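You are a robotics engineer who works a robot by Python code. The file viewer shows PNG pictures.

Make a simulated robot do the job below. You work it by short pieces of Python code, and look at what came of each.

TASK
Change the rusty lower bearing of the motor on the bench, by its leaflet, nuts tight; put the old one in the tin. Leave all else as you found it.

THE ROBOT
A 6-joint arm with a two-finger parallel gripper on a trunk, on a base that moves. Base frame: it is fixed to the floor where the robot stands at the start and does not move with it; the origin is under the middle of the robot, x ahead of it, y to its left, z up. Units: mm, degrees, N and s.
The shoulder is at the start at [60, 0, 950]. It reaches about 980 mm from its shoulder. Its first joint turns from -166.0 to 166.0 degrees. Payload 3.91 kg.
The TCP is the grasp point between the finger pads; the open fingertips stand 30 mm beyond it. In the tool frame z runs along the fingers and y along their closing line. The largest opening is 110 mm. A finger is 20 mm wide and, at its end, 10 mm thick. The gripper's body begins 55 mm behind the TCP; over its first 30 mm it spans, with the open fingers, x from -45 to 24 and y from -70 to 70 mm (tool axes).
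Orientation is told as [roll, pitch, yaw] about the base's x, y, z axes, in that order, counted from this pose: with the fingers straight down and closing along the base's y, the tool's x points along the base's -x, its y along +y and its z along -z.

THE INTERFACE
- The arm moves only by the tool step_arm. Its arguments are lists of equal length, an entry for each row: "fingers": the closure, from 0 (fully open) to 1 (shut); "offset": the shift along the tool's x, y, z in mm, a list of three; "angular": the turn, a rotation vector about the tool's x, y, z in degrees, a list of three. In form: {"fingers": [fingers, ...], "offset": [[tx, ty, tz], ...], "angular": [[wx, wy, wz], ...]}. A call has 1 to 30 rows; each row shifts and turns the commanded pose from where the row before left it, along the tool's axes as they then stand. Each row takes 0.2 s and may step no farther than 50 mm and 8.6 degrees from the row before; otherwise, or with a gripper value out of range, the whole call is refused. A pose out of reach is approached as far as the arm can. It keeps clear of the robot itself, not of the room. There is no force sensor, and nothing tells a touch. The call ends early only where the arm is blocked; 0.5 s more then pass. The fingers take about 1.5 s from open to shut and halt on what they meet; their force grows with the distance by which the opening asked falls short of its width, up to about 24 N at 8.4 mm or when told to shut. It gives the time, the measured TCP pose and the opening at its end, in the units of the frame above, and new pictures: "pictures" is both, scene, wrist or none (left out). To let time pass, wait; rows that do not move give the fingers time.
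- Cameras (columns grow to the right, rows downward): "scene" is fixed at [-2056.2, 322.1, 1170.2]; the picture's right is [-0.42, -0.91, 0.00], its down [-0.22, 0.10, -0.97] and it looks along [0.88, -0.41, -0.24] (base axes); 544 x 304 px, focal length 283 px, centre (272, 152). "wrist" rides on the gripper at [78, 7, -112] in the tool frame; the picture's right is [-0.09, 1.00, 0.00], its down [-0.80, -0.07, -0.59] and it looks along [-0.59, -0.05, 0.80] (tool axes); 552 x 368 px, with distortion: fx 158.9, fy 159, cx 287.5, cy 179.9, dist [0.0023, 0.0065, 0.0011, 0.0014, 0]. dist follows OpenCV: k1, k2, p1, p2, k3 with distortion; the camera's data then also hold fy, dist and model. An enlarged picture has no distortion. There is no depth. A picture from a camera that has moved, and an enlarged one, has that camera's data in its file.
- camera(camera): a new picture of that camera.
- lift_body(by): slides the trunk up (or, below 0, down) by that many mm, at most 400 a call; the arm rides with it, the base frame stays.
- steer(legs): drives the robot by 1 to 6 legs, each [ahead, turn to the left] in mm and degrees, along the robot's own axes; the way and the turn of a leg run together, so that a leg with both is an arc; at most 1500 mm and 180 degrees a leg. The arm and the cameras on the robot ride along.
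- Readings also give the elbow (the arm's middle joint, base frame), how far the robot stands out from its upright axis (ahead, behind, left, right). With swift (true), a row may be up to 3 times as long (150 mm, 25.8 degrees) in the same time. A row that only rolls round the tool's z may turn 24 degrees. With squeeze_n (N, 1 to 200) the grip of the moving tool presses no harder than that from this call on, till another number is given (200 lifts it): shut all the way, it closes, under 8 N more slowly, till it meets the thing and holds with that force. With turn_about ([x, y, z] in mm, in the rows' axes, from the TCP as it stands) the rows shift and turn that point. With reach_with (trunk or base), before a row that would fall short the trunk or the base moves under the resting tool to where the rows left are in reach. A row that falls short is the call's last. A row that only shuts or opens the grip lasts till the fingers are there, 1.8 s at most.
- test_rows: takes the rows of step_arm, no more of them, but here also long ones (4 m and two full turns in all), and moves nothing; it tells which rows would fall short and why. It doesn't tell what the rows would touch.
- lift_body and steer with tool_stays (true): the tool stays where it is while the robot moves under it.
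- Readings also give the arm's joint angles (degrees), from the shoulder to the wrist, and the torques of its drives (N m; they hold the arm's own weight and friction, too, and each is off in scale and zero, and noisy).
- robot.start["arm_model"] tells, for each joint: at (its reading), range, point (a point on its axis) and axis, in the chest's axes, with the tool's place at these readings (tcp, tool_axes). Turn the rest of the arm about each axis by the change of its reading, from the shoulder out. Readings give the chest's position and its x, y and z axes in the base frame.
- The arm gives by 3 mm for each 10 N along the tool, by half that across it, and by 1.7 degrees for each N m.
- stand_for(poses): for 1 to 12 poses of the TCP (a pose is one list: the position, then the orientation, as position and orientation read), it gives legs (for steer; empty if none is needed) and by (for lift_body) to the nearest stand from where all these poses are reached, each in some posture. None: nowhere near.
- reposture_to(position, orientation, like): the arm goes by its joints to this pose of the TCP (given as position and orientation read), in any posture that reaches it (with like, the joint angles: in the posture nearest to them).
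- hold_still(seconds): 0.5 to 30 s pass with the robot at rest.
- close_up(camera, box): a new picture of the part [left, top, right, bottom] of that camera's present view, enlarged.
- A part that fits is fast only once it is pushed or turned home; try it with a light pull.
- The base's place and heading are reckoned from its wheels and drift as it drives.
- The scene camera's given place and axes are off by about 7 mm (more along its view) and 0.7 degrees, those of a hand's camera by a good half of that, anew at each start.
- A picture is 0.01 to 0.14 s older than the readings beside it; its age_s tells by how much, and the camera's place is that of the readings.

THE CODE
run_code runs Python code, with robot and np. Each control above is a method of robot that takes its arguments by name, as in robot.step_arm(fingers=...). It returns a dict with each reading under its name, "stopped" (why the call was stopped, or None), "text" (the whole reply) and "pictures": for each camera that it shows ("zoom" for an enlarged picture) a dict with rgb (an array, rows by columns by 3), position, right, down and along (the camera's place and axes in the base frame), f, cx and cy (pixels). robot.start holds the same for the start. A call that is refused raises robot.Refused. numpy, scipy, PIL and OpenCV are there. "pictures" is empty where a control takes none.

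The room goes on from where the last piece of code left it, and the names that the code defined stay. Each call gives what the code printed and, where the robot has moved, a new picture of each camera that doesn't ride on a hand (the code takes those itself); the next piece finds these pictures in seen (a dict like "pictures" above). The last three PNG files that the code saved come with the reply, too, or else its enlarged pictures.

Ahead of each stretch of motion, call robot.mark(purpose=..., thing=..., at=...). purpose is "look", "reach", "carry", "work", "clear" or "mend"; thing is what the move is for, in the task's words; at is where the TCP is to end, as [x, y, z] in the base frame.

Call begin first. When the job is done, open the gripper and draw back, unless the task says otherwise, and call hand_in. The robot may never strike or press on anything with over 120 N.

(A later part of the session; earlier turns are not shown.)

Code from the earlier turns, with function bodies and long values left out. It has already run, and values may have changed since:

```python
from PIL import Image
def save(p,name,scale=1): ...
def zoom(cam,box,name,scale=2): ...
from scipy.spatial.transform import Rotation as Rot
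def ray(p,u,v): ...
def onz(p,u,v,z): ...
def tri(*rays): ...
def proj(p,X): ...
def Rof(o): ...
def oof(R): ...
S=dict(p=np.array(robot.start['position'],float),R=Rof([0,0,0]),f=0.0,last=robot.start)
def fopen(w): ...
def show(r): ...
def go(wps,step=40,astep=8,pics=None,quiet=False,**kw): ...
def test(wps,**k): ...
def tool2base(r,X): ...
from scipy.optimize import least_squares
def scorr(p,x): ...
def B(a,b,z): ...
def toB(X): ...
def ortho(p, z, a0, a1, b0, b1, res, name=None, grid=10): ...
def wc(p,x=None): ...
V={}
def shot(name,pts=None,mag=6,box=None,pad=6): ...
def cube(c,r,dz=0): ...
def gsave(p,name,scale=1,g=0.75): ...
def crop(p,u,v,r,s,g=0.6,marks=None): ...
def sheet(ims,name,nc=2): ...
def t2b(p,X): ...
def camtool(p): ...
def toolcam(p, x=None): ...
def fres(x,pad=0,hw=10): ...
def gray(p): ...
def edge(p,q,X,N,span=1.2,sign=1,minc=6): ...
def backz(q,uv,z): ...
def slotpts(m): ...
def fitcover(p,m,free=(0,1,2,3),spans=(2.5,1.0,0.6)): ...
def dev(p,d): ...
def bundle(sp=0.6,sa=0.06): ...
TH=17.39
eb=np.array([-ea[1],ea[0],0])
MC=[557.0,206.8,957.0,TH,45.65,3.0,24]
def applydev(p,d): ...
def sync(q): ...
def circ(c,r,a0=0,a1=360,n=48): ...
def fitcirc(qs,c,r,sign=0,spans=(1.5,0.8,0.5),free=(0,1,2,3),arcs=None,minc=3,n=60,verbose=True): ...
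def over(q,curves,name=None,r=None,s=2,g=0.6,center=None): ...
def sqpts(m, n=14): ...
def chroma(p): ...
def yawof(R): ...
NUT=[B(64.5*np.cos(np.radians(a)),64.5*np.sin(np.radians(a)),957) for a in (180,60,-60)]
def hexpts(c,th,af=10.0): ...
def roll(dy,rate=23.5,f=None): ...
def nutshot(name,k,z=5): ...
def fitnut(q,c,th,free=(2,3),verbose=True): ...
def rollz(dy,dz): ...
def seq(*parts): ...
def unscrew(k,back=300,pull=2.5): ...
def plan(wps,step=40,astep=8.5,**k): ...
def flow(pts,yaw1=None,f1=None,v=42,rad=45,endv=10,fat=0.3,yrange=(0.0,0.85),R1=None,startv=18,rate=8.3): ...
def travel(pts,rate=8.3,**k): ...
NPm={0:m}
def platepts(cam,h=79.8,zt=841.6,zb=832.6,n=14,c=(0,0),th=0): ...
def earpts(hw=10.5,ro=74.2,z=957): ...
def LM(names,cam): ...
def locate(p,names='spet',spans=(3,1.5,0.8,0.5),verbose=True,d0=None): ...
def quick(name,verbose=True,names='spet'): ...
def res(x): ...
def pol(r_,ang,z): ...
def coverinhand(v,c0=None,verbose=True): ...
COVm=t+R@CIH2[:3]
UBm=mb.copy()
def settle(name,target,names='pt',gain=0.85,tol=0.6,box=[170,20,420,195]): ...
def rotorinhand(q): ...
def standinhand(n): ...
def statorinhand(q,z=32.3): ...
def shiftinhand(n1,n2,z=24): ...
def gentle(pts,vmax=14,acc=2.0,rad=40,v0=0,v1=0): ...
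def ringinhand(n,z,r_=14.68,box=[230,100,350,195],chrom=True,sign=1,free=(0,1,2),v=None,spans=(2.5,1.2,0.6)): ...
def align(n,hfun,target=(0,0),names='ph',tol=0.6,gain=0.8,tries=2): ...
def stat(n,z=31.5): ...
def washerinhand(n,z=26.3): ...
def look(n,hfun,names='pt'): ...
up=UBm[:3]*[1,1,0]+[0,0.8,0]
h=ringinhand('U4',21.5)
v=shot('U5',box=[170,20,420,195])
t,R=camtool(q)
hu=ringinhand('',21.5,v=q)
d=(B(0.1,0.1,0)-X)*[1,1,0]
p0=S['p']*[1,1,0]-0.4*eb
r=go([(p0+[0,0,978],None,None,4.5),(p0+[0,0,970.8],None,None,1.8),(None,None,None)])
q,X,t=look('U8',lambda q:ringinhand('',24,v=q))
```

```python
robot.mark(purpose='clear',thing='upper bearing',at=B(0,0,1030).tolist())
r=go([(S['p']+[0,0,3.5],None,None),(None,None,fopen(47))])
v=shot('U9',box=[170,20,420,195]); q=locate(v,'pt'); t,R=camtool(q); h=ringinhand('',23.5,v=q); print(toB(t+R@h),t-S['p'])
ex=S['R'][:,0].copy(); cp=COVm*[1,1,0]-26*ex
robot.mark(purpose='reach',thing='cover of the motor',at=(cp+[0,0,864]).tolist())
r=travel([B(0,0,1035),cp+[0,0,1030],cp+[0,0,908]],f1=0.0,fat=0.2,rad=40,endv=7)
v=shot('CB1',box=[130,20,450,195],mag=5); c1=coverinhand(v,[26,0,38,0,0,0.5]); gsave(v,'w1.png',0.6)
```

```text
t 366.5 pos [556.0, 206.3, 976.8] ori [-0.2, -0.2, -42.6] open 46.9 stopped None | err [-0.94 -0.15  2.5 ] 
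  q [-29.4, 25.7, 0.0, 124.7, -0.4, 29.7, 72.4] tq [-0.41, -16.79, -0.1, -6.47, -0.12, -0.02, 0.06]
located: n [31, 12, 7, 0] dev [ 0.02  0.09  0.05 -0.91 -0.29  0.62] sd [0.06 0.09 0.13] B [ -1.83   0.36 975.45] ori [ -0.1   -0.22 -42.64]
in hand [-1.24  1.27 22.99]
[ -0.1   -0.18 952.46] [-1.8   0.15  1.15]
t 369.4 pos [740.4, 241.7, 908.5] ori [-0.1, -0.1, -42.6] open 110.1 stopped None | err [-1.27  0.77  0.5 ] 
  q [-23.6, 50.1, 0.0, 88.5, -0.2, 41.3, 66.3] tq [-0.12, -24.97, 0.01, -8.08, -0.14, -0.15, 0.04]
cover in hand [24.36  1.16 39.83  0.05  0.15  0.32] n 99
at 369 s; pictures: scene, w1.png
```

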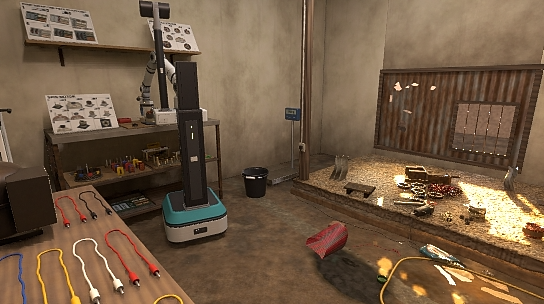

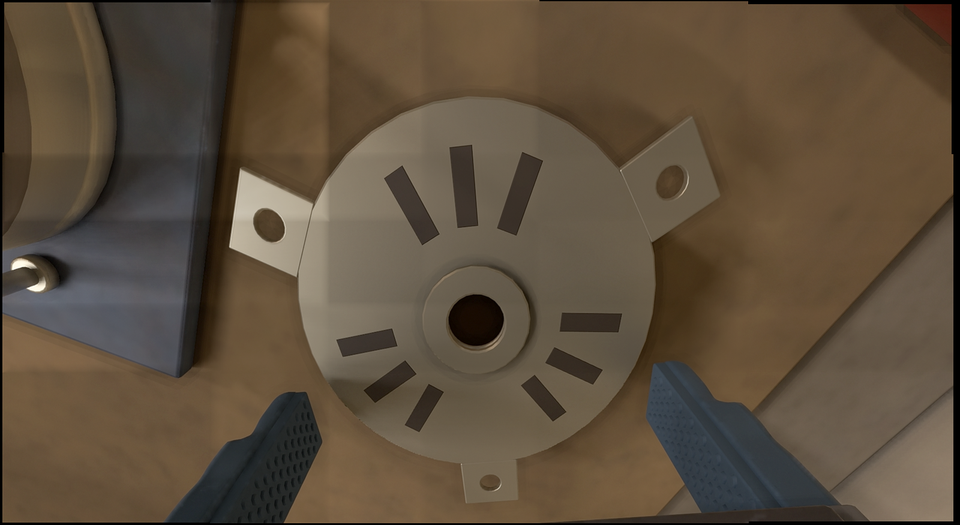

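```python
p1=S['p']+S['R']@np.array([-3.2,0.8,0])
r=go([(p1+[0,0,-7],None,None,7),(p1+[0,0,-36],None,None,10),(p1+[0,0,-44],None,None,4)])
v=shot('CB2',box=[130,20,450,195],mag=5); c1=coverinhand(v,[27.5,0,-4.5,0,0,0.4])
r=go([(S['p']+S['R']@np.array([4,0.7*c1[1],0.7*(c1[2]+4.8)]),None,None,2.5),(S['p']+S['R']@np.array([c1[0]-17.2,0.7*c1[1],0.7*(c1[2]+4.8)]),None,None,2),(None,None,None)])
v=shot('CB3',box=[130,20,450,195],mag=5); c1=coverinhand(v,[17.8,0,-4.8,0,0,0.4]); gsave(v,'w1.png',0.5)
```

```text
t 371.2 pos [743.7, 239.9, 864.3] ori [-0.1, -0.1, -42.6] open 110.1 stopped None | err [-0.86  0.55  0.3 ] 
  q [-23.4, 54.9, 0.0, 87.1, -0.2, 37.9, 66.1] tq [-0.79, -26.65, 0.0, -7.46, -0.13, -0.06, 0.1]
cover in hand [27.39 -0.24 -4.43  0.04  0.19  0.32] n 99
t 372.6 pos [737.6, 245.3, 864.1] ori [0.0, -0.1, -42.7] open 110.1 stopped None | err [ 0.65 -0.83  0.36] 
  q [-24.1, 54.5, 0.0, 88.0, -0.2, 37.3, 66.9] tq [-0.83, -25.14, -0.06, -6.79, -0.04, 0.14, 0.05]
cover in hand [19.48  0.31 -4.21  0.09  0.22  0.51] n 99
at 373 s; pictures: scene, w1.png
```

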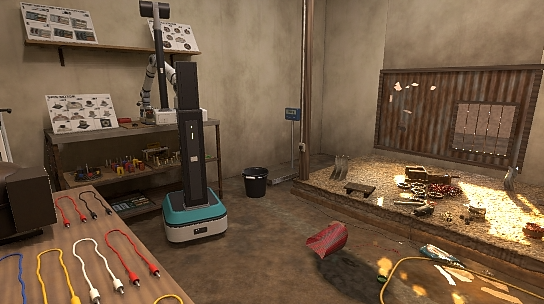

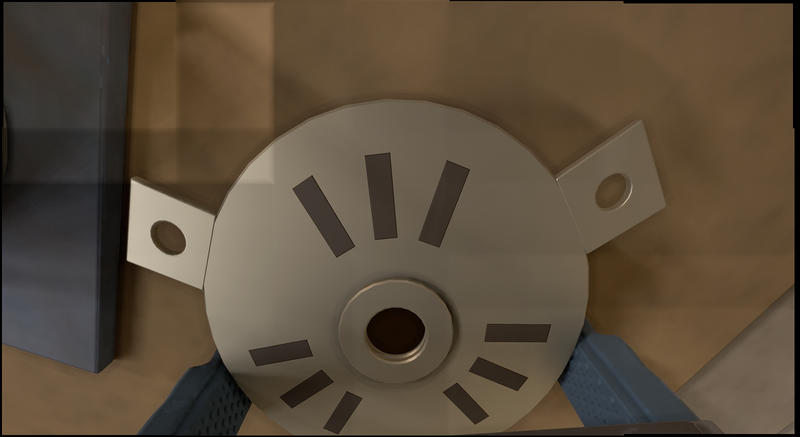

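```python
r=go([(S['p']+S['R']@np.array([2.0,0.15,0]),None,None,1),(None,None,None)])
v=shot('CB4',box=[130,20,450,195],mag=5); c1=coverinhand(v,[17.8,0,-4.4,0,0,0.5]); gsave(v,'w1.png',0.4)
```

```text
t 373.5 pos [735.4, 248.0, 864.2] ori [-0.1, -0.1, -42.7] open 110.1 stopped None | err [-0.18  0.41  0.46] 
  q [-24.3, 54.4, 0.0, 88.3, -0.2, 37.2, 67.1] tq [-0.93, -25.02, 0.02, -6.66, -0.08, 0.14, 0.04]
cover in hand [17.45 -0.25 -3.99  0.03  0.22  1.11] n 96
at 374 s; pictures: scene, w1.png
```

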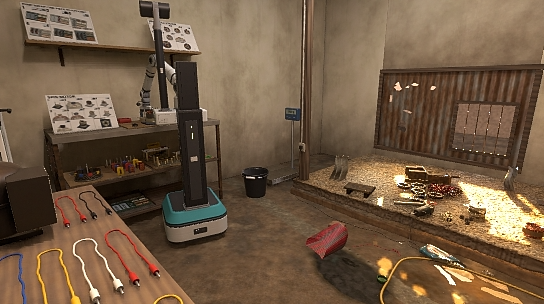

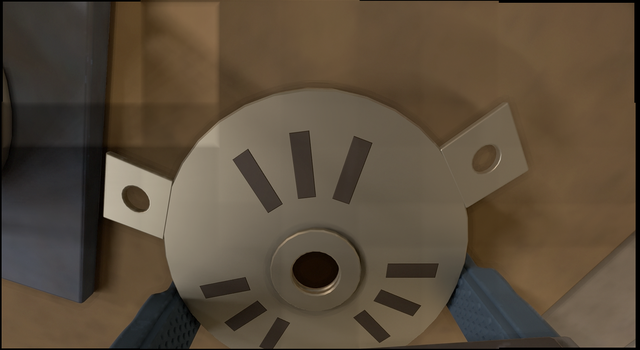

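```python
robot.mark(purpose='carry',thing='cover of the motor',at=pol(18,-60,953).tolist())
r=go([(None,None,1.0),(None,None,None),(None,None,None)])
v=shot('CB5',box=[130,20,450,195],mag=5); c1=coverinhand(v,c1)
assert c1[0]<19.5
r=go(gentle([S['p']+[0,0,12]],vmax=3,acc=1.5))
v=shot('CB6',box=[130,20,450,195],mag=5); CIH=coverinhand(v,c1); gsave(v,'w1.png',0.4)
```

```text
t 374.7 pos [734.7, 247.6, 865.3] ori [-0.1, -0.1, -42.7] open 109.7 stopped None | err [-0.88  0.01  1.56] 
  q [-24.4, 54.4, 0.0, 88.3, -0.2, 37.3, 67.2] tq [-1.17, -26.04, -0.01, -7.66, -0.05, -0.05, 0.0]
cover in hand [17.22 -0.39 -3.68 -0.04  0.23  1.59] n 96
t 376.1 pos [735.4, 247.9, 877.3] ori [-0.1, -0.1, -42.7] open 109.6 stopped None | err [-0.18  0.31  1.56] 
  q [-24.3, 53.1, 0.0, 88.5, -0.1, 38.5, 67.0] tq [-0.45, -28.61, -0.09, -8.71, -0.13, -0.09, 0.12]
cover in hand [17.29 -0.38 -3.73 -0.06  0.26  1.65] n 96
at 376 s; pictures: scene, w1.png
```

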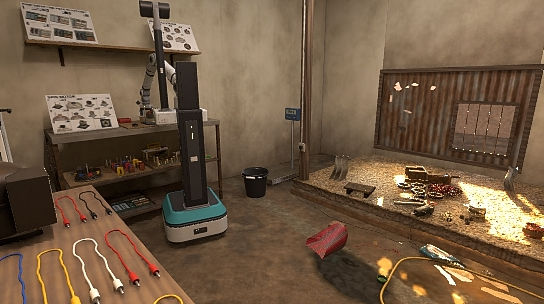

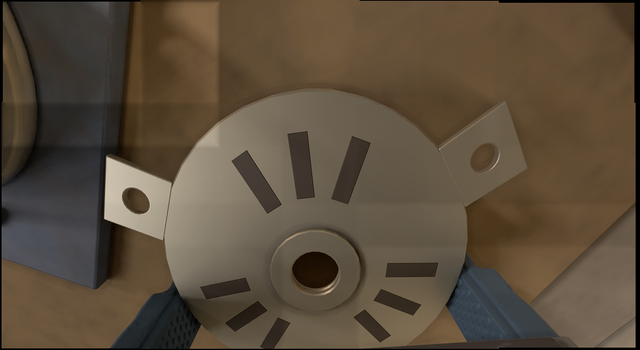

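```python
Rn=Rot.from_euler('z',-1.55,degrees=True).as_matrix()@S['R']; off=Rn@np.array([CIH[0],CIH[1],0]); tg=B(0.3,0,0)-off
r=travel([S['p']*[1,1,0]+[0,0,1032],tg+[0,0,1032],tg+[0,0,1019]],v=24,startv=6,endv=5,rad=35,yaw1=S['yaw']-1.55)
def coverlook(n):
    global CIH
    v=shot(n,box=[130,20,450,195],mag=5); CIH=coverinhand(v,CIH,verbose=False); q=locate(v,'pt',verbose=False); t,R=camtool(q); X=t+R@CIH[:3]; rot=oof(R)[2]+60-TH+CIH[5]
    tilt=R@Rot.from_rotvec([CIH[3],CIH[4],0],degrees=True).as_matrix()@[0,0,-1.]
    print('in hand',CIH,'\ncover',toB(X),'rot %.2f'%rot,'tilt',np.degrees(tilt[:2]),'true-cmd',t-S['p'],'sd',q['sd']); return q,X,rot
q,X,rot=coverlook('CB7'); gsave(q,'w1.png',0.6)
s6=zoom('scene',[136,96,170,123],'z1.png')
```

```text
t 380.0 pos [568.1, 195.8, 1017.3] ori [-0.1, 0.0, -44.2] open 109.6 stopped None | err [-1.85  0.68 -1.7 ] 
  q [-27.1, 21.0, 0.0, 122.5, 0.0, 36.5, 71.1] tq [-0.77, -18.38, 0.14, -8.41, -0.09, -0.06, 0.09]
in hand [17.29 -0.38 -3.73 -0.08  0.24  1.66] 
cover [  -1.59    0.01 1022.22] rot 0.07 tilt [ 0.15 -0.26] true-cmd [-1.82 -0.56 -0.53] sd [0.2  0.13 0.4 ]
at 380 s; pictures: scene, w1.png, z1.png
```

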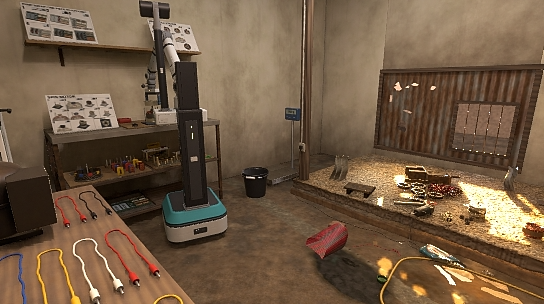

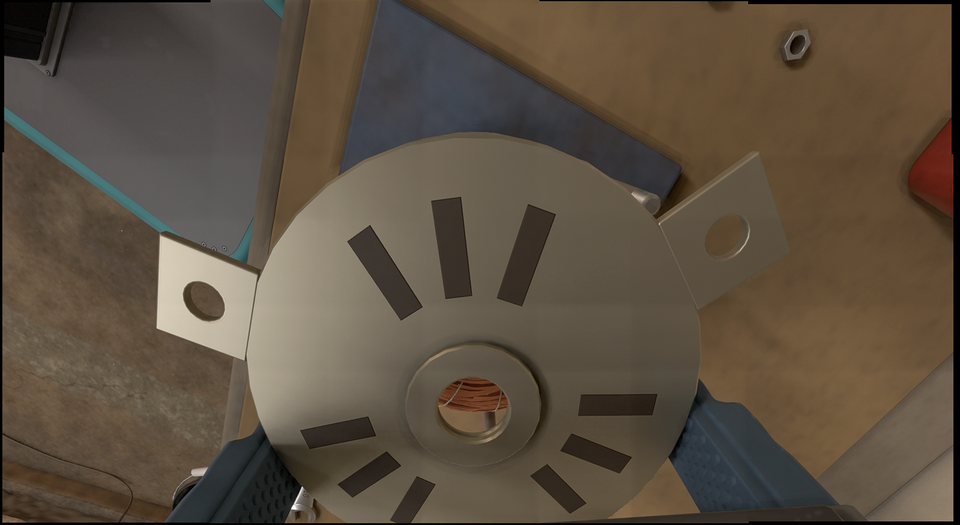

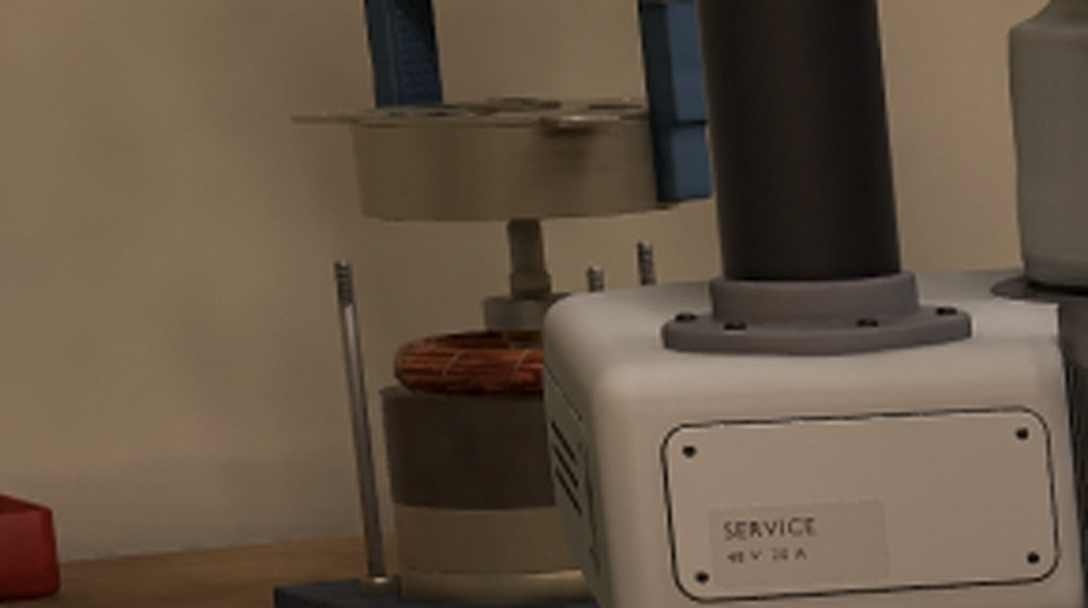

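```python
robot.mark(purpose='work',thing='cover of the motor',at=pol(17.3,-60,953).tolist())
d=(B(0.3,0,0)-X)*[1,1,0]
r=go(gentle([S['p']+0.65*d+[0,0,-6],S['p']+0.65*d+[0,0,990-X[2]]],vmax=6,acc=2,rad=3))
q,X,rot=coverlook('CB8'); d=(B(0.3,0,0)-X)*[1,1,0]
if np.linalg.norm(d)<2.0:
    r=go(gentle([S['p']+0.55*d+[0,0,-3],S['p']+0.55*d+[0,0,978-X[2]]],vmax=3,acc=1.5,rad=1))
    q,X,rot=coverlook('CB9')
gsave(q,'w1.png',0.6)
```

```text
t 381.9 pos [571.0, 196.3, 988.1] ori [0.0, 0.1, -44.2] open 109.6 stopped None | err [-0.13  0.82  1.32] 
  q [-27.0, 24.9, 0.0, 123.0, 0.1, 32.1, 71.1] tq [-0.3, -18.91, -0.23, -8.17, 0.0, -0.02, 0.05]
in hand [17.29 -0.38 -3.74 -0.08  0.24  1.66] 
cover [  0.95   0.5  992.09] rot 0.02 tilt [ 0.18 -0.1 ] true-cmd [-0.72  0.29  1.58] sd [0.13 0.18 0.32]
t 383.5 pos [571.6, 195.3, 973.8] ori [0.0, 0.1, -44.1] open 109.6 stopped None | err [0.73 0.19 1.11] 
  q [-27.0, 26.6, 0.0, 123.3, 0.1, 30.1, 71.0] tq [-0.34, -19.31, -0.27, -8.02, 0.03, -0.08, 0.06]
in hand [17.29 -0.38 -3.73 -0.09  0.24  1.66] 
cover [  1.04   0.09 978.69] rot 0.15 tilt [ 0.12 -0.14] true-cmd [-0.23  0.32  2.28] sd [0.16 0.17 0.25]
at 383 s; pictures: scene, w1.png
```

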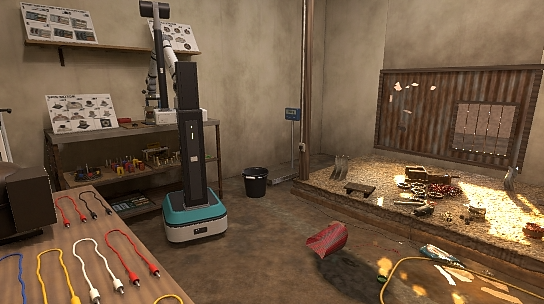

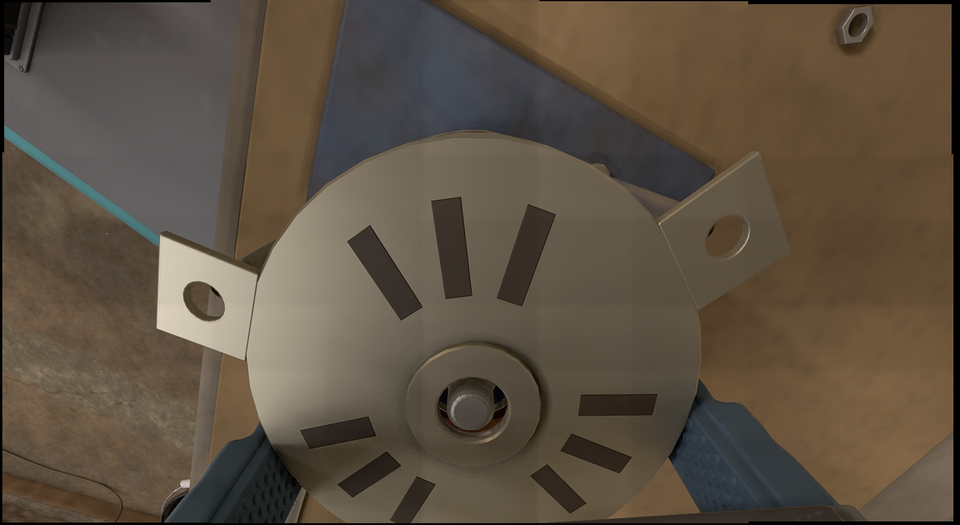

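```python
d=(B(0.2,0,0)-X)*[1,1,0]
r=go(gentle([S['p']+0.55*d+[0,0,-1.5],S['p']+0.55*d+[0,0,972-X[2]]],vmax=1.8,acc=1.0,rad=1))
q,X,rot=coverlook('CB10'); d=(B(0.1,0,0)-X)*[1,1,0]
if np.linalg.norm(d)<1.2 and X[2]<973.3:
    r=go(gentle([S['p']+0.45*d+[0,0,-0.8],S['p']+0.45*d+[0,0,966-X[2]]],vmax=1.6,acc=1.0,rad=1))
    q,X,rot=coverlook('CB11')
gsave(q,'w1.png',0.6)
```

```text
t 384.8 pos [571.1, 197.0, 967.3] ori [0.0, 0.1, -44.1] open 109.6 stopped None | err [0.65 2.08 1.3 ] 
  q [-27.1, 27.4, 0.0, 123.3, 0.1, 29.3, 71.2] tq [-0.9, -19.4, -0.08, -7.24, -0.04, -0.05, 0.07]
in hand [17.29 -0.38 -3.74 -0.09  0.23  1.66] 
cover [  0.9    0.82 970.74] rot 0.19 tilt [ 0.16 -0.29] true-cmd [-0.14  1.18  0.98] sd [0.07 0.09 0.17]
t 385.9 pos [570.9, 195.0, 962.5] ori [0.0, 0.1, -44.1] open 109.6 stopped None | err [0.69 0.54 1.24] 
  q [-27.0, 27.9, 0.0, 123.6, 0.1, 28.6, 71.0] tq [-0.43, -19.44, 0.13, -7.52, -0.06, 0.04, 0.1]
in hand [17.3  -0.38 -3.74 -0.1   0.24  1.66] 
cover [  0.26   0.08 966.92] rot 0.11 tilt [ 0.21 -0.21] true-cmd [-0.32  0.72  1.9 ] sd [0.06 0.07 0.12]
at 386 s; pictures: scene, w1.png
```

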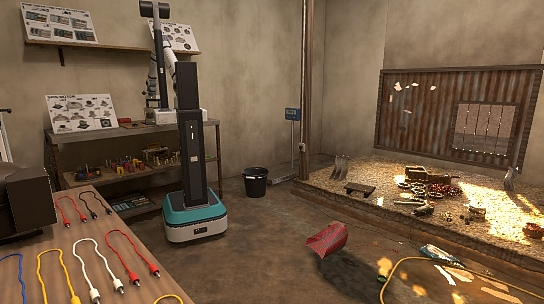

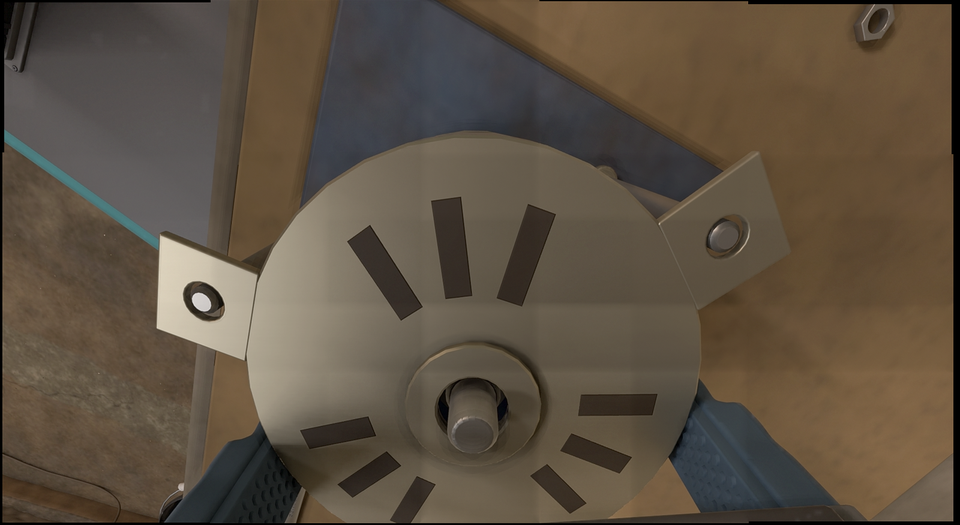

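```python
r=go(gentle([S['p']+[0,0,957-X[2]-2.5]],vmax=2.0,acc=1.0))
q,X,rot=coverlook('CB12'); gsave(q,'w1.png',0.6)
s6=zoom('scene',[136,100,170,127],'z1.png')
```

```text
t 387.5 pos [569.9, 195.2, 951.7] ori [-0.1, 0.1, -44.1] open 109.6 stopped None | err [-0.31  0.74  2.86] 
  q [-27.0, 29.3, 0.0, 123.5, 0.2, 27.3, 71.0] tq [-0.35, -16.27, -0.08, -5.72, -0.08, -0.44, 0.0]
in hand [17.45 -0.37 -3.73 -0.07 -0.01  1.72] 
cover [  0.35   0.67 956.98] rot 0.25 tilt [0.02 0.01] true-cmd [-0.29  1.21  4.4 ] sd [0.06 0.08 0.11]
at 388 s; pictures: scene, w1.png, z1.png
```

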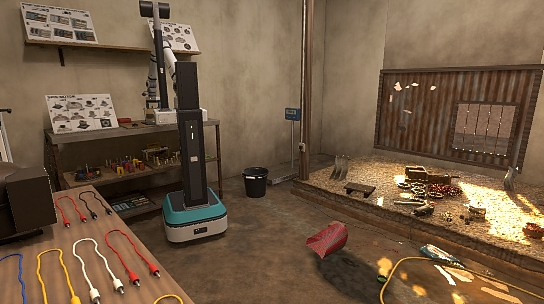

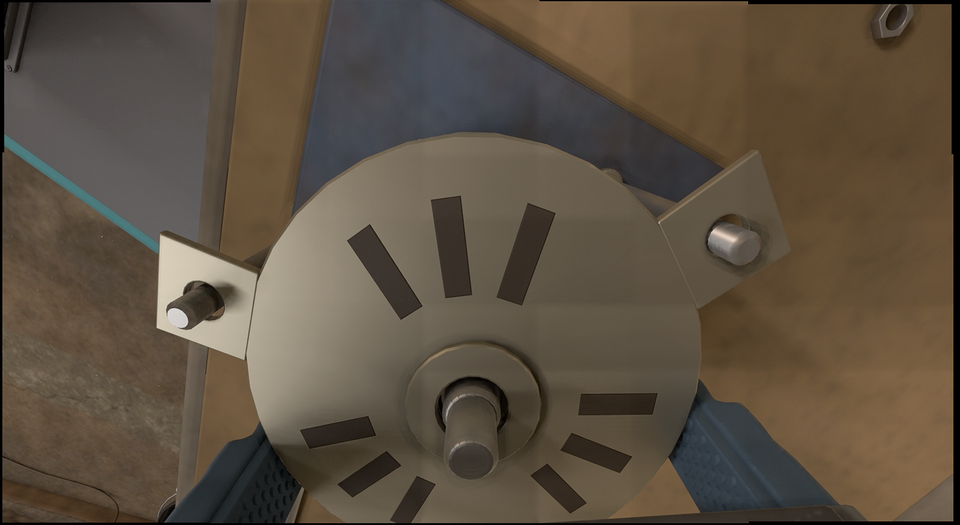

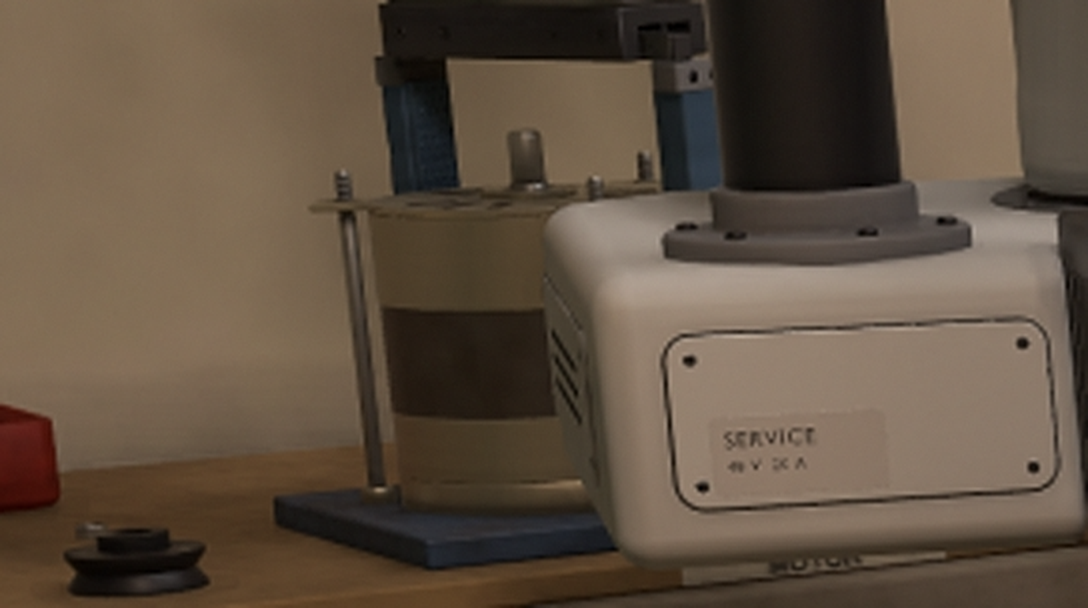

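```python
xt=S['R'][:,0].copy()
p0=S['p'].copy()
top=p0-9*xt; top[2]=1025
robot.mark(purpose='clear',thing='cover',at=[float(x) for x in top])
p1=p0+[0,0,3.0]; p2=p1-9*xt+[0,0,1.5]
W=seq([(p1,None,None),(None,None,0.0)],lambda:gentle([p2,top],vmax=24,acc=3.0,rad=4))
r=go(W)
v=shot('CB13',box=[170,20,420,195]); q=locate(v,'pt')
gsave(q,'a.png',1)
```

```text
t 390.2 pos [577.5, 188.4, 1026.9] ori [0.0, 0.1, -44.1] open 109.9 stopped None | err [0.83 0.21 1.9 ] 
  q [-25.8, 20.6, 0.0, 121.5, 0.2, 38.0, 69.8] tq [-0.43, -15.72, 0.14, -7.7, -0.07, -0.03, 0.04]
located: n [21, 12, 3, 3] dev [-0.04  0.05 -0.02 -0.46  0.65  1.02] sd [0.09 0.13 0.17] B [  12.98  -23.25 1027.3 ] ori [ -0.13   0.1  -44.32]
at 390 s; pictures: scene, a.png
```

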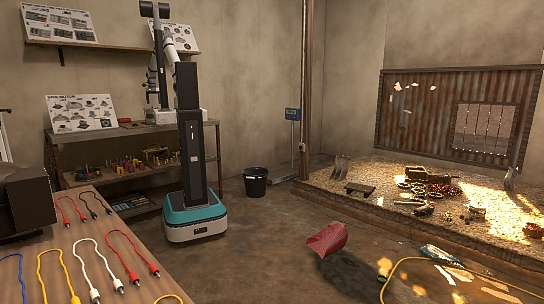

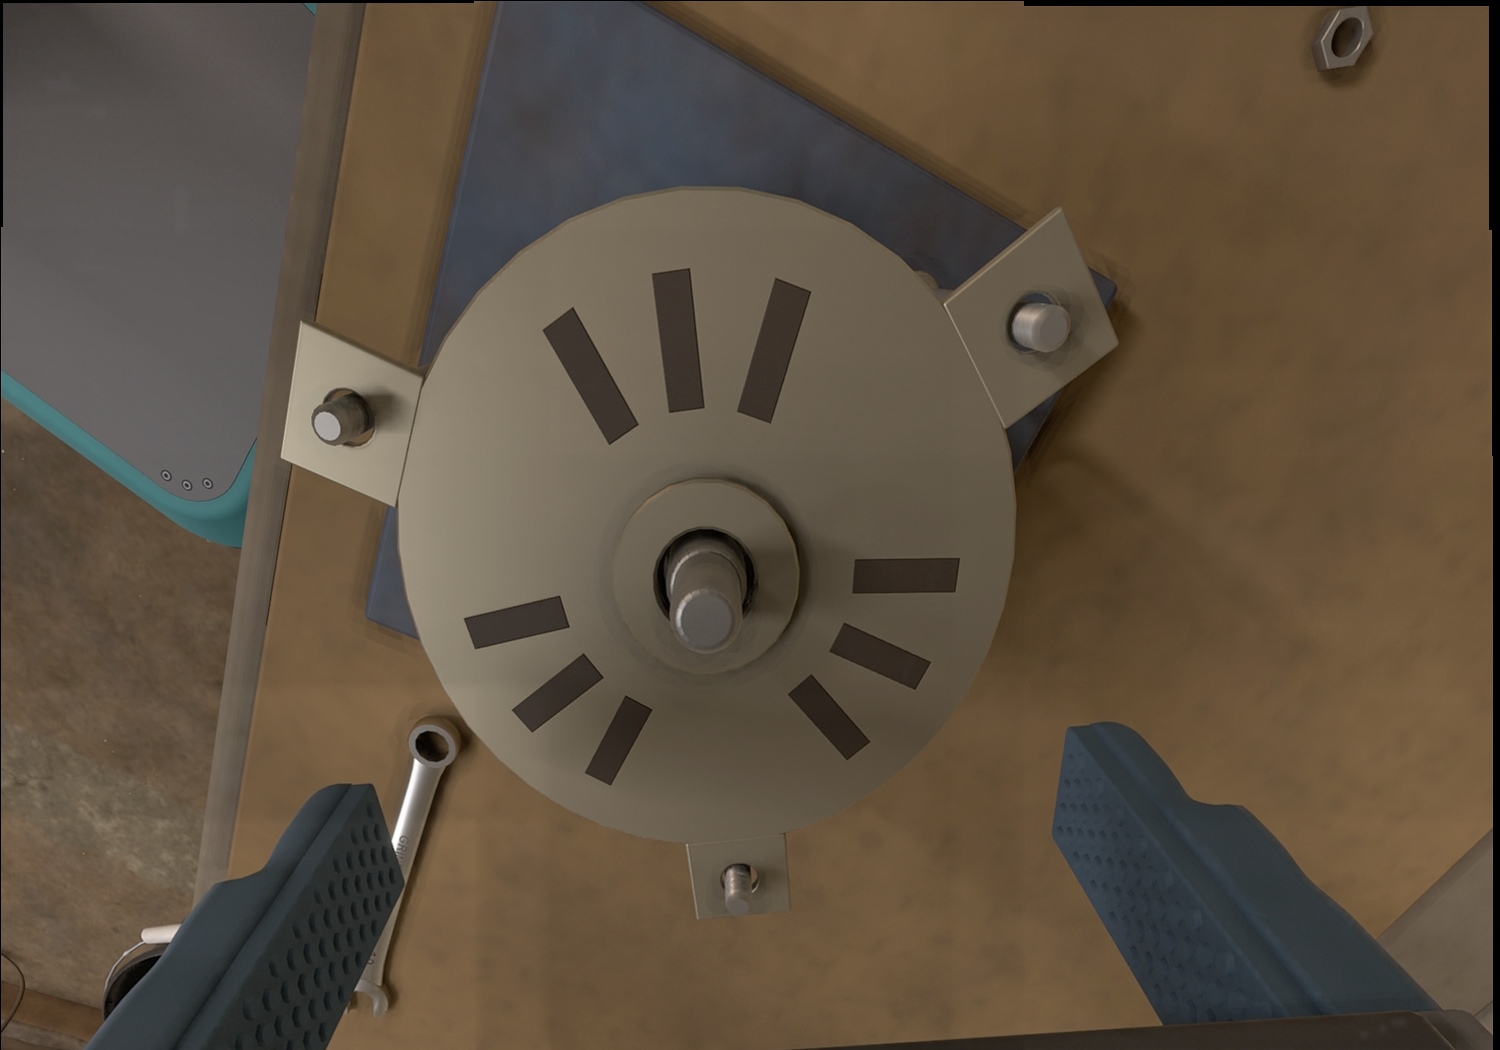

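```python
t,R=camtool(q)
# cover pose from its slots in this picture
def coverpose(q,c0):
    x=np.array(c0,float)
    for sp in(2,1,0.5):
        X,N=slotpts([x[0],x[1],x[2],x[3],45.65,3.0,24]); uv,ok=edge(q,wc(q),X,N,sp,1)
        def rs(x):
            X,N=slotpts([x[0],x[1],x[2],x[3],45.65,3.0,24]); return ((backz(wc(q),uv,x[2])-X)*N).sum(1)[ok]
        s=least_squares(rs,x,loss='cauchy',f_scale=0.08); x=s.x
    return x,(abs(s.fun)<0.12).sum()
x,n=coverpose(q,MC[:4]); print(x,toB(x[:3]),n)
import os,glob
print(sorted(glob.glob('*.png')))
ims=[Image.fromarray(V[k]['rgb']).resize((460,310)) for k in 'ABCDEFGHIJKLM' if isinstance(V[k],dict) and 'rgb' in V[k]]
sheet(ims,'a.png',4)
```

```text
[557.4  207.12 958.17  17.44] [  0.48   0.18 958.17] 99
['a.png', 'c1.png', 'c2.png', 'c3.png', 'o1.png', 'o2.png', 'w0.png', 'w1.png', 'w2.png', 'z1.png', 'z2.png', 'z3.png']
at 390 s; pictures: a.png
```

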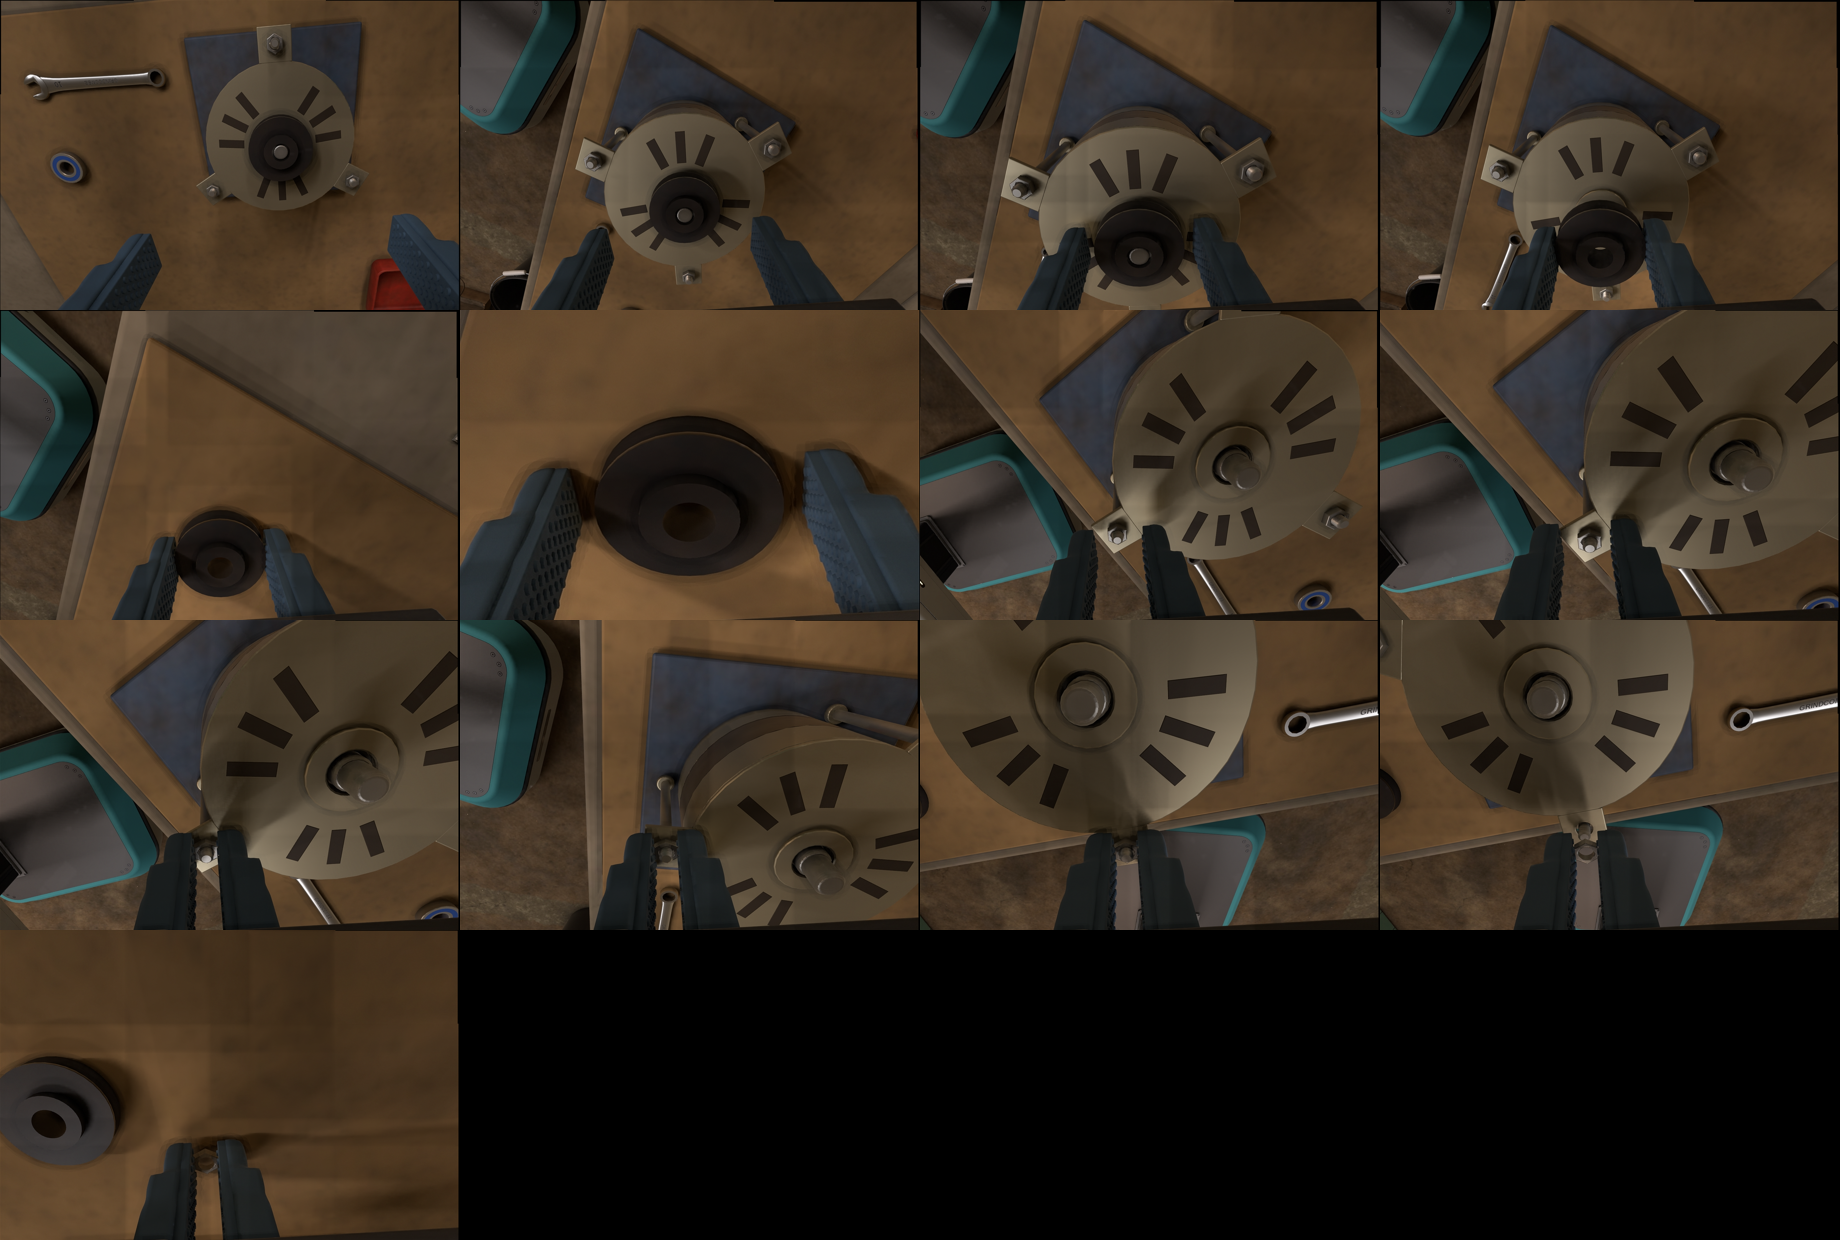

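```python
for nm in ['B','C','CB13']:
    v=V[nm]; v=v.get('raw',v)
    qq=locate(v,'s',verbose=False)   # camera put on the cover's own slots
    out=[]
    for k in range(3):
        try:
            m=fitcirc([qq],NUT[k]+[0,0,10.7],2.0,0,spans=(1.2,0.7,0.4),free=(0,1),n=36,verbose=False); out.append(m[:3]); 
        except Exception as e: out.append(np.full(3,np.nan))
    print(nm,[np.round(toB(o),2) for o in out],'d01 %.2f d02 %.2f d12 %.2f'%tuple(np.linalg.norm(out[i]-out[j]) for i,j in((0,1),(0,2),(1,2))))
    if nm=='CB13':
        ims=[over(qq,[circ(out[k],2.0,n=24)[0],circ(NUT[k],4.5,n=36)[0]],r=70,s=4) for k in range(3)]; sheet(ims,'a.png',3)
```

```text
B [array([-64.5,  -0. , 967.7]), array([ 32.72,  55.6 , 967.7 ]), array([ 32.16, -55.94, 967.7 ])] d01 112.00 d02 111.69 d12 111.55
C [array([-64.43,   0.03, 967.7 ]), array([ 32.36,  55.76, 967.7 ]), array([ 32.25, -55.86, 967.7 ])] d01 111.69 d02 111.67 d12 111.62
CB13 [array([-64.64,   0.14, 967.7 ]), array([ 32.77,  55.16, 967.7 ]), array([ 31.87, -56.22, 967.7 ])] d01 111.88 d02 111.77 d12 111.38
at 390 s; pictures: a.png
```

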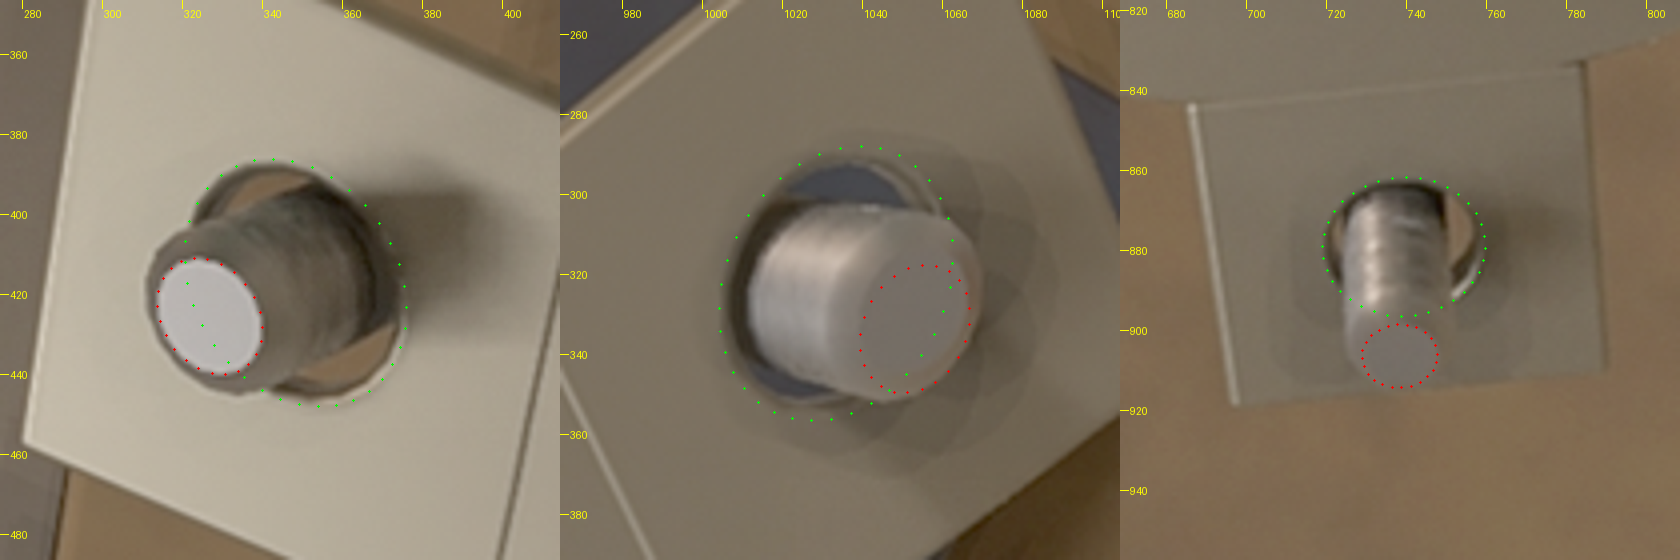

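```python
MC[0],MC[1]=B(0.1,0.25,0)[:2]
n0=NPm[0][:3].copy()
robot.mark(purpose='reach',thing='nut 1 of 3',at=[float(n0[0]),float(n0[1]),863.0])
r=travel([[n0[0],n0[1],1025],[n0[0],n0[1],885]],yaw1=TH-90,f1=fopen(20),fat=0.05,yrange=(0,0.45),rad=70)
v=shot('NA0',box=[230,90,350,195])
m=fitnut(v,[n0[0],n0[1],836.5],NPm[0][3],free=(0,1,3))
t,R=camtool(v); print('nut in tool',R.T@(m[:3]-t),'t-cmd',t-S['p'])
over(v,[hexpts(m[:3],m[3],9.8)[0]],'a.png',r=110,s=4)
```

```text
t 392.8 pos [525.1, 345.9, 885.8] ori [0.0, -0.4, -72.8] open 20.1 stopped None | err [0.41 1.56 0.8 ] 
  q [-45.8, 41.9, 0.0, 113.4, -0.6, 24.7, 119.1] tq [-0.69, -22.04, 0.0, -5.64, -0.13, -0.12, 0.1]
nut [524.92 344.2  836.5   17.55] 19 30
nut in tool [-0.76 -0.08 48.11] t-cmd [-0.07  0.9  -0.39]
at 393 s; pictures: scene, a.png
```

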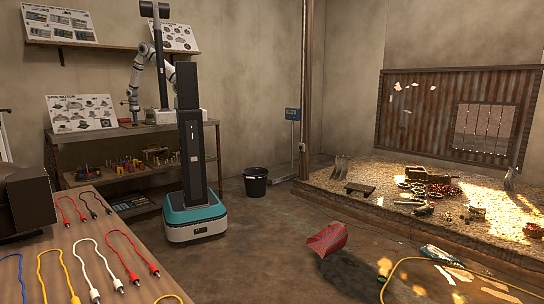

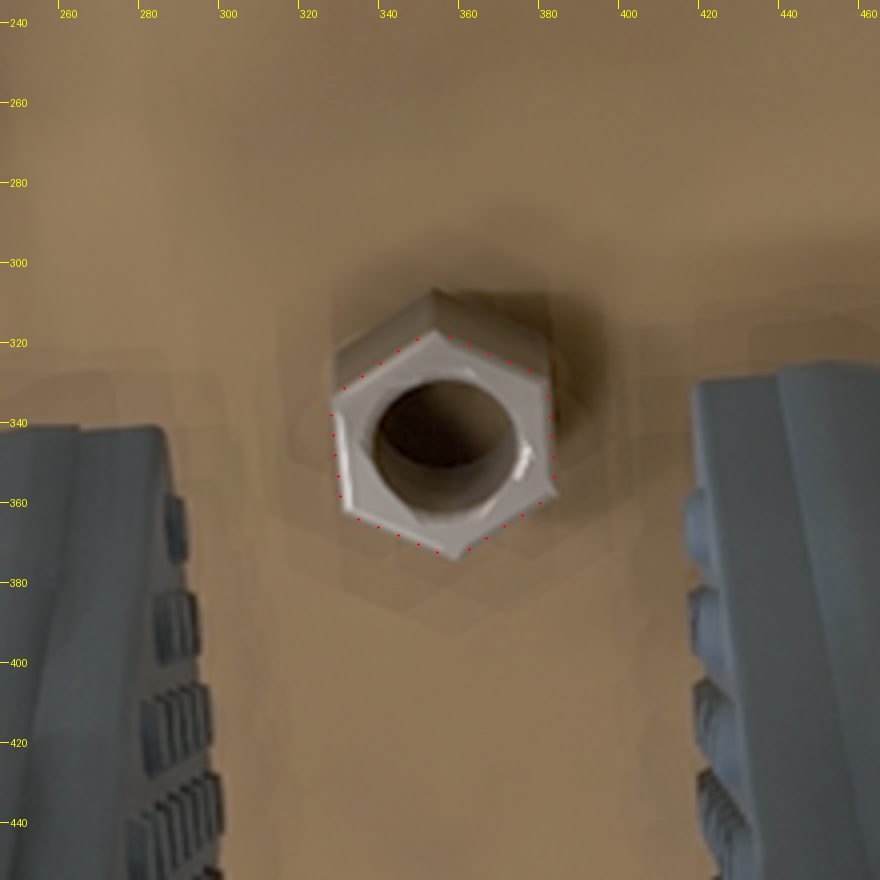

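```python
tg=np.array([m[0],m[1],862.9])
W=seq(lambda:gentle([tg],vmax=10,acc=3.0),[(None,None,None)],[(None,None,1.0)])
r=go(W)
v=shot('NA1',box=[230,100,350,195])
t,R=camtool(v)
m1=fitnut(v,[m[0],m[1],836.5],S['yaw']+90,free=(0,1,3)); print('nut in tool',R.T@(m1[:3]-t),'t-cmd',t-S['p'])
over(v,[hexpts(m1[:3],m1[3],9.8)[0]],'a.png',r=110,s=4)
```

```text
t 394.7 pos [524.0, 344.9, 865.7] ori [0.0, -0.4, -72.8] open 9.0 stopped None | err [-0.92  0.7   2.8 ] 
  q [-45.8, 44.6, 0.0, 113.2, -0.6, 22.4, 119.1] tq [-0.53, -21.03, -0.03, -5.57, -0.15, -0.1, 0.1]
nut [523.96 344.4  836.5   18.26] 14 22
nut in tool [ 0.23  0.36 26.68] t-cmd [-1.33  0.06  0.29]
at 395 s; pictures: scene, a.png
```

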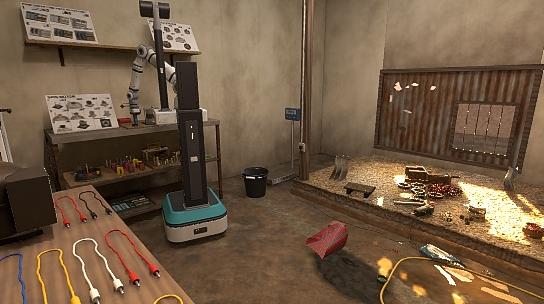

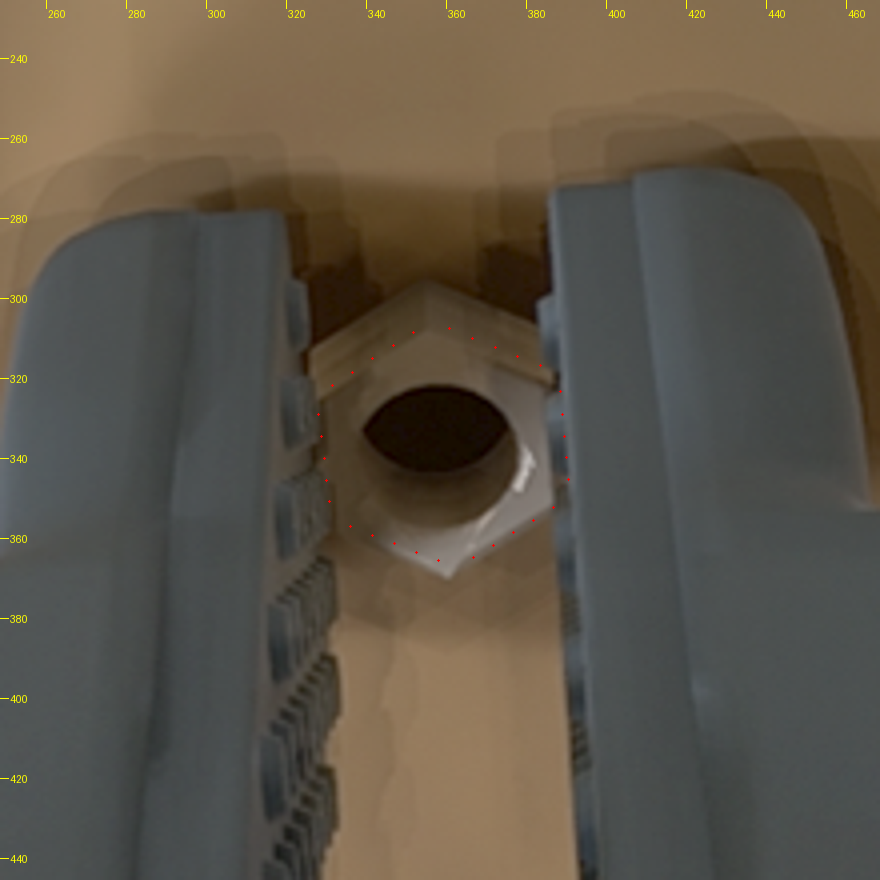

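```python
k=0
robot.mark(purpose='carry',thing='nut 1 of 3',at=[float(NUT[k][0]),float(NUT[k][1]),993.0])
p=S['p'].copy()
r=travel([[p[0],p[1],1035],[NUT[k][0],NUT[k][1],1035],[NUT[k][0],NUT[k][1],1010]],yaw1=194,yrange=(0.17,0.95),rate=20,v=36,rad=60,endv=6,startv=10)
def nutinhand(v,z=26.7,c0=(0,0.2)):
    raw=v.get('raw',v); t,R=camtool(raw)
    c=t+R@np.array([c0[0],c0[1],z]); m=fitnut(raw,c,oof(R)[2]+90,free=(0,1),verbose=False); return R.T@(m[:3]-t),m
v=shot('NA2',box=[170,20,420,195]); q=locate(v,'spet'); t,R=camtool(q)
h,mm=nutinhand(v); print('in hand',h,'nut - stud',t+R@h-NUT[k],'true-cmd',t-S['p'])
over(q,[hexpts(t+R@h,S['yaw']+90,9.8)[0],circ(NUT[k]+[0,0,10.7],2.0,n=20)[0],circ(t+R@h,3.0,n=20)[0]],'a.png',r=110,s=4)
```

```text
t 398.9 pos [495.4, 189.5, 1009.5] ori [0.2, -0.2, -166.2] open 9.0 stopped None | err [-0.05  1.98 -0.5 ] 
  q [-31.7, 15.5, 0.0, 134.1, -0.2, 30.7, -162.0] tq [-0.37, -14.05, 0.02, -6.01, -0.18, -0.1, 0.06]
located: n [72, 8, 9, 4, 5, 0] dev [-0.01 -0.03 -0.16 -0.62  1.96  1.68] sd [0.06 0.05 0.08] B [ -64.05    1.99 1009.47] ori [   0.21   -0.28 -166.36]
in hand [-0.33  0.39 26.7 ] nut - stud [-0.5   1.44 25.77] true-cmd [-0.17  2.03 -0.53]
at 399 s; pictures: scene, a.png
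```

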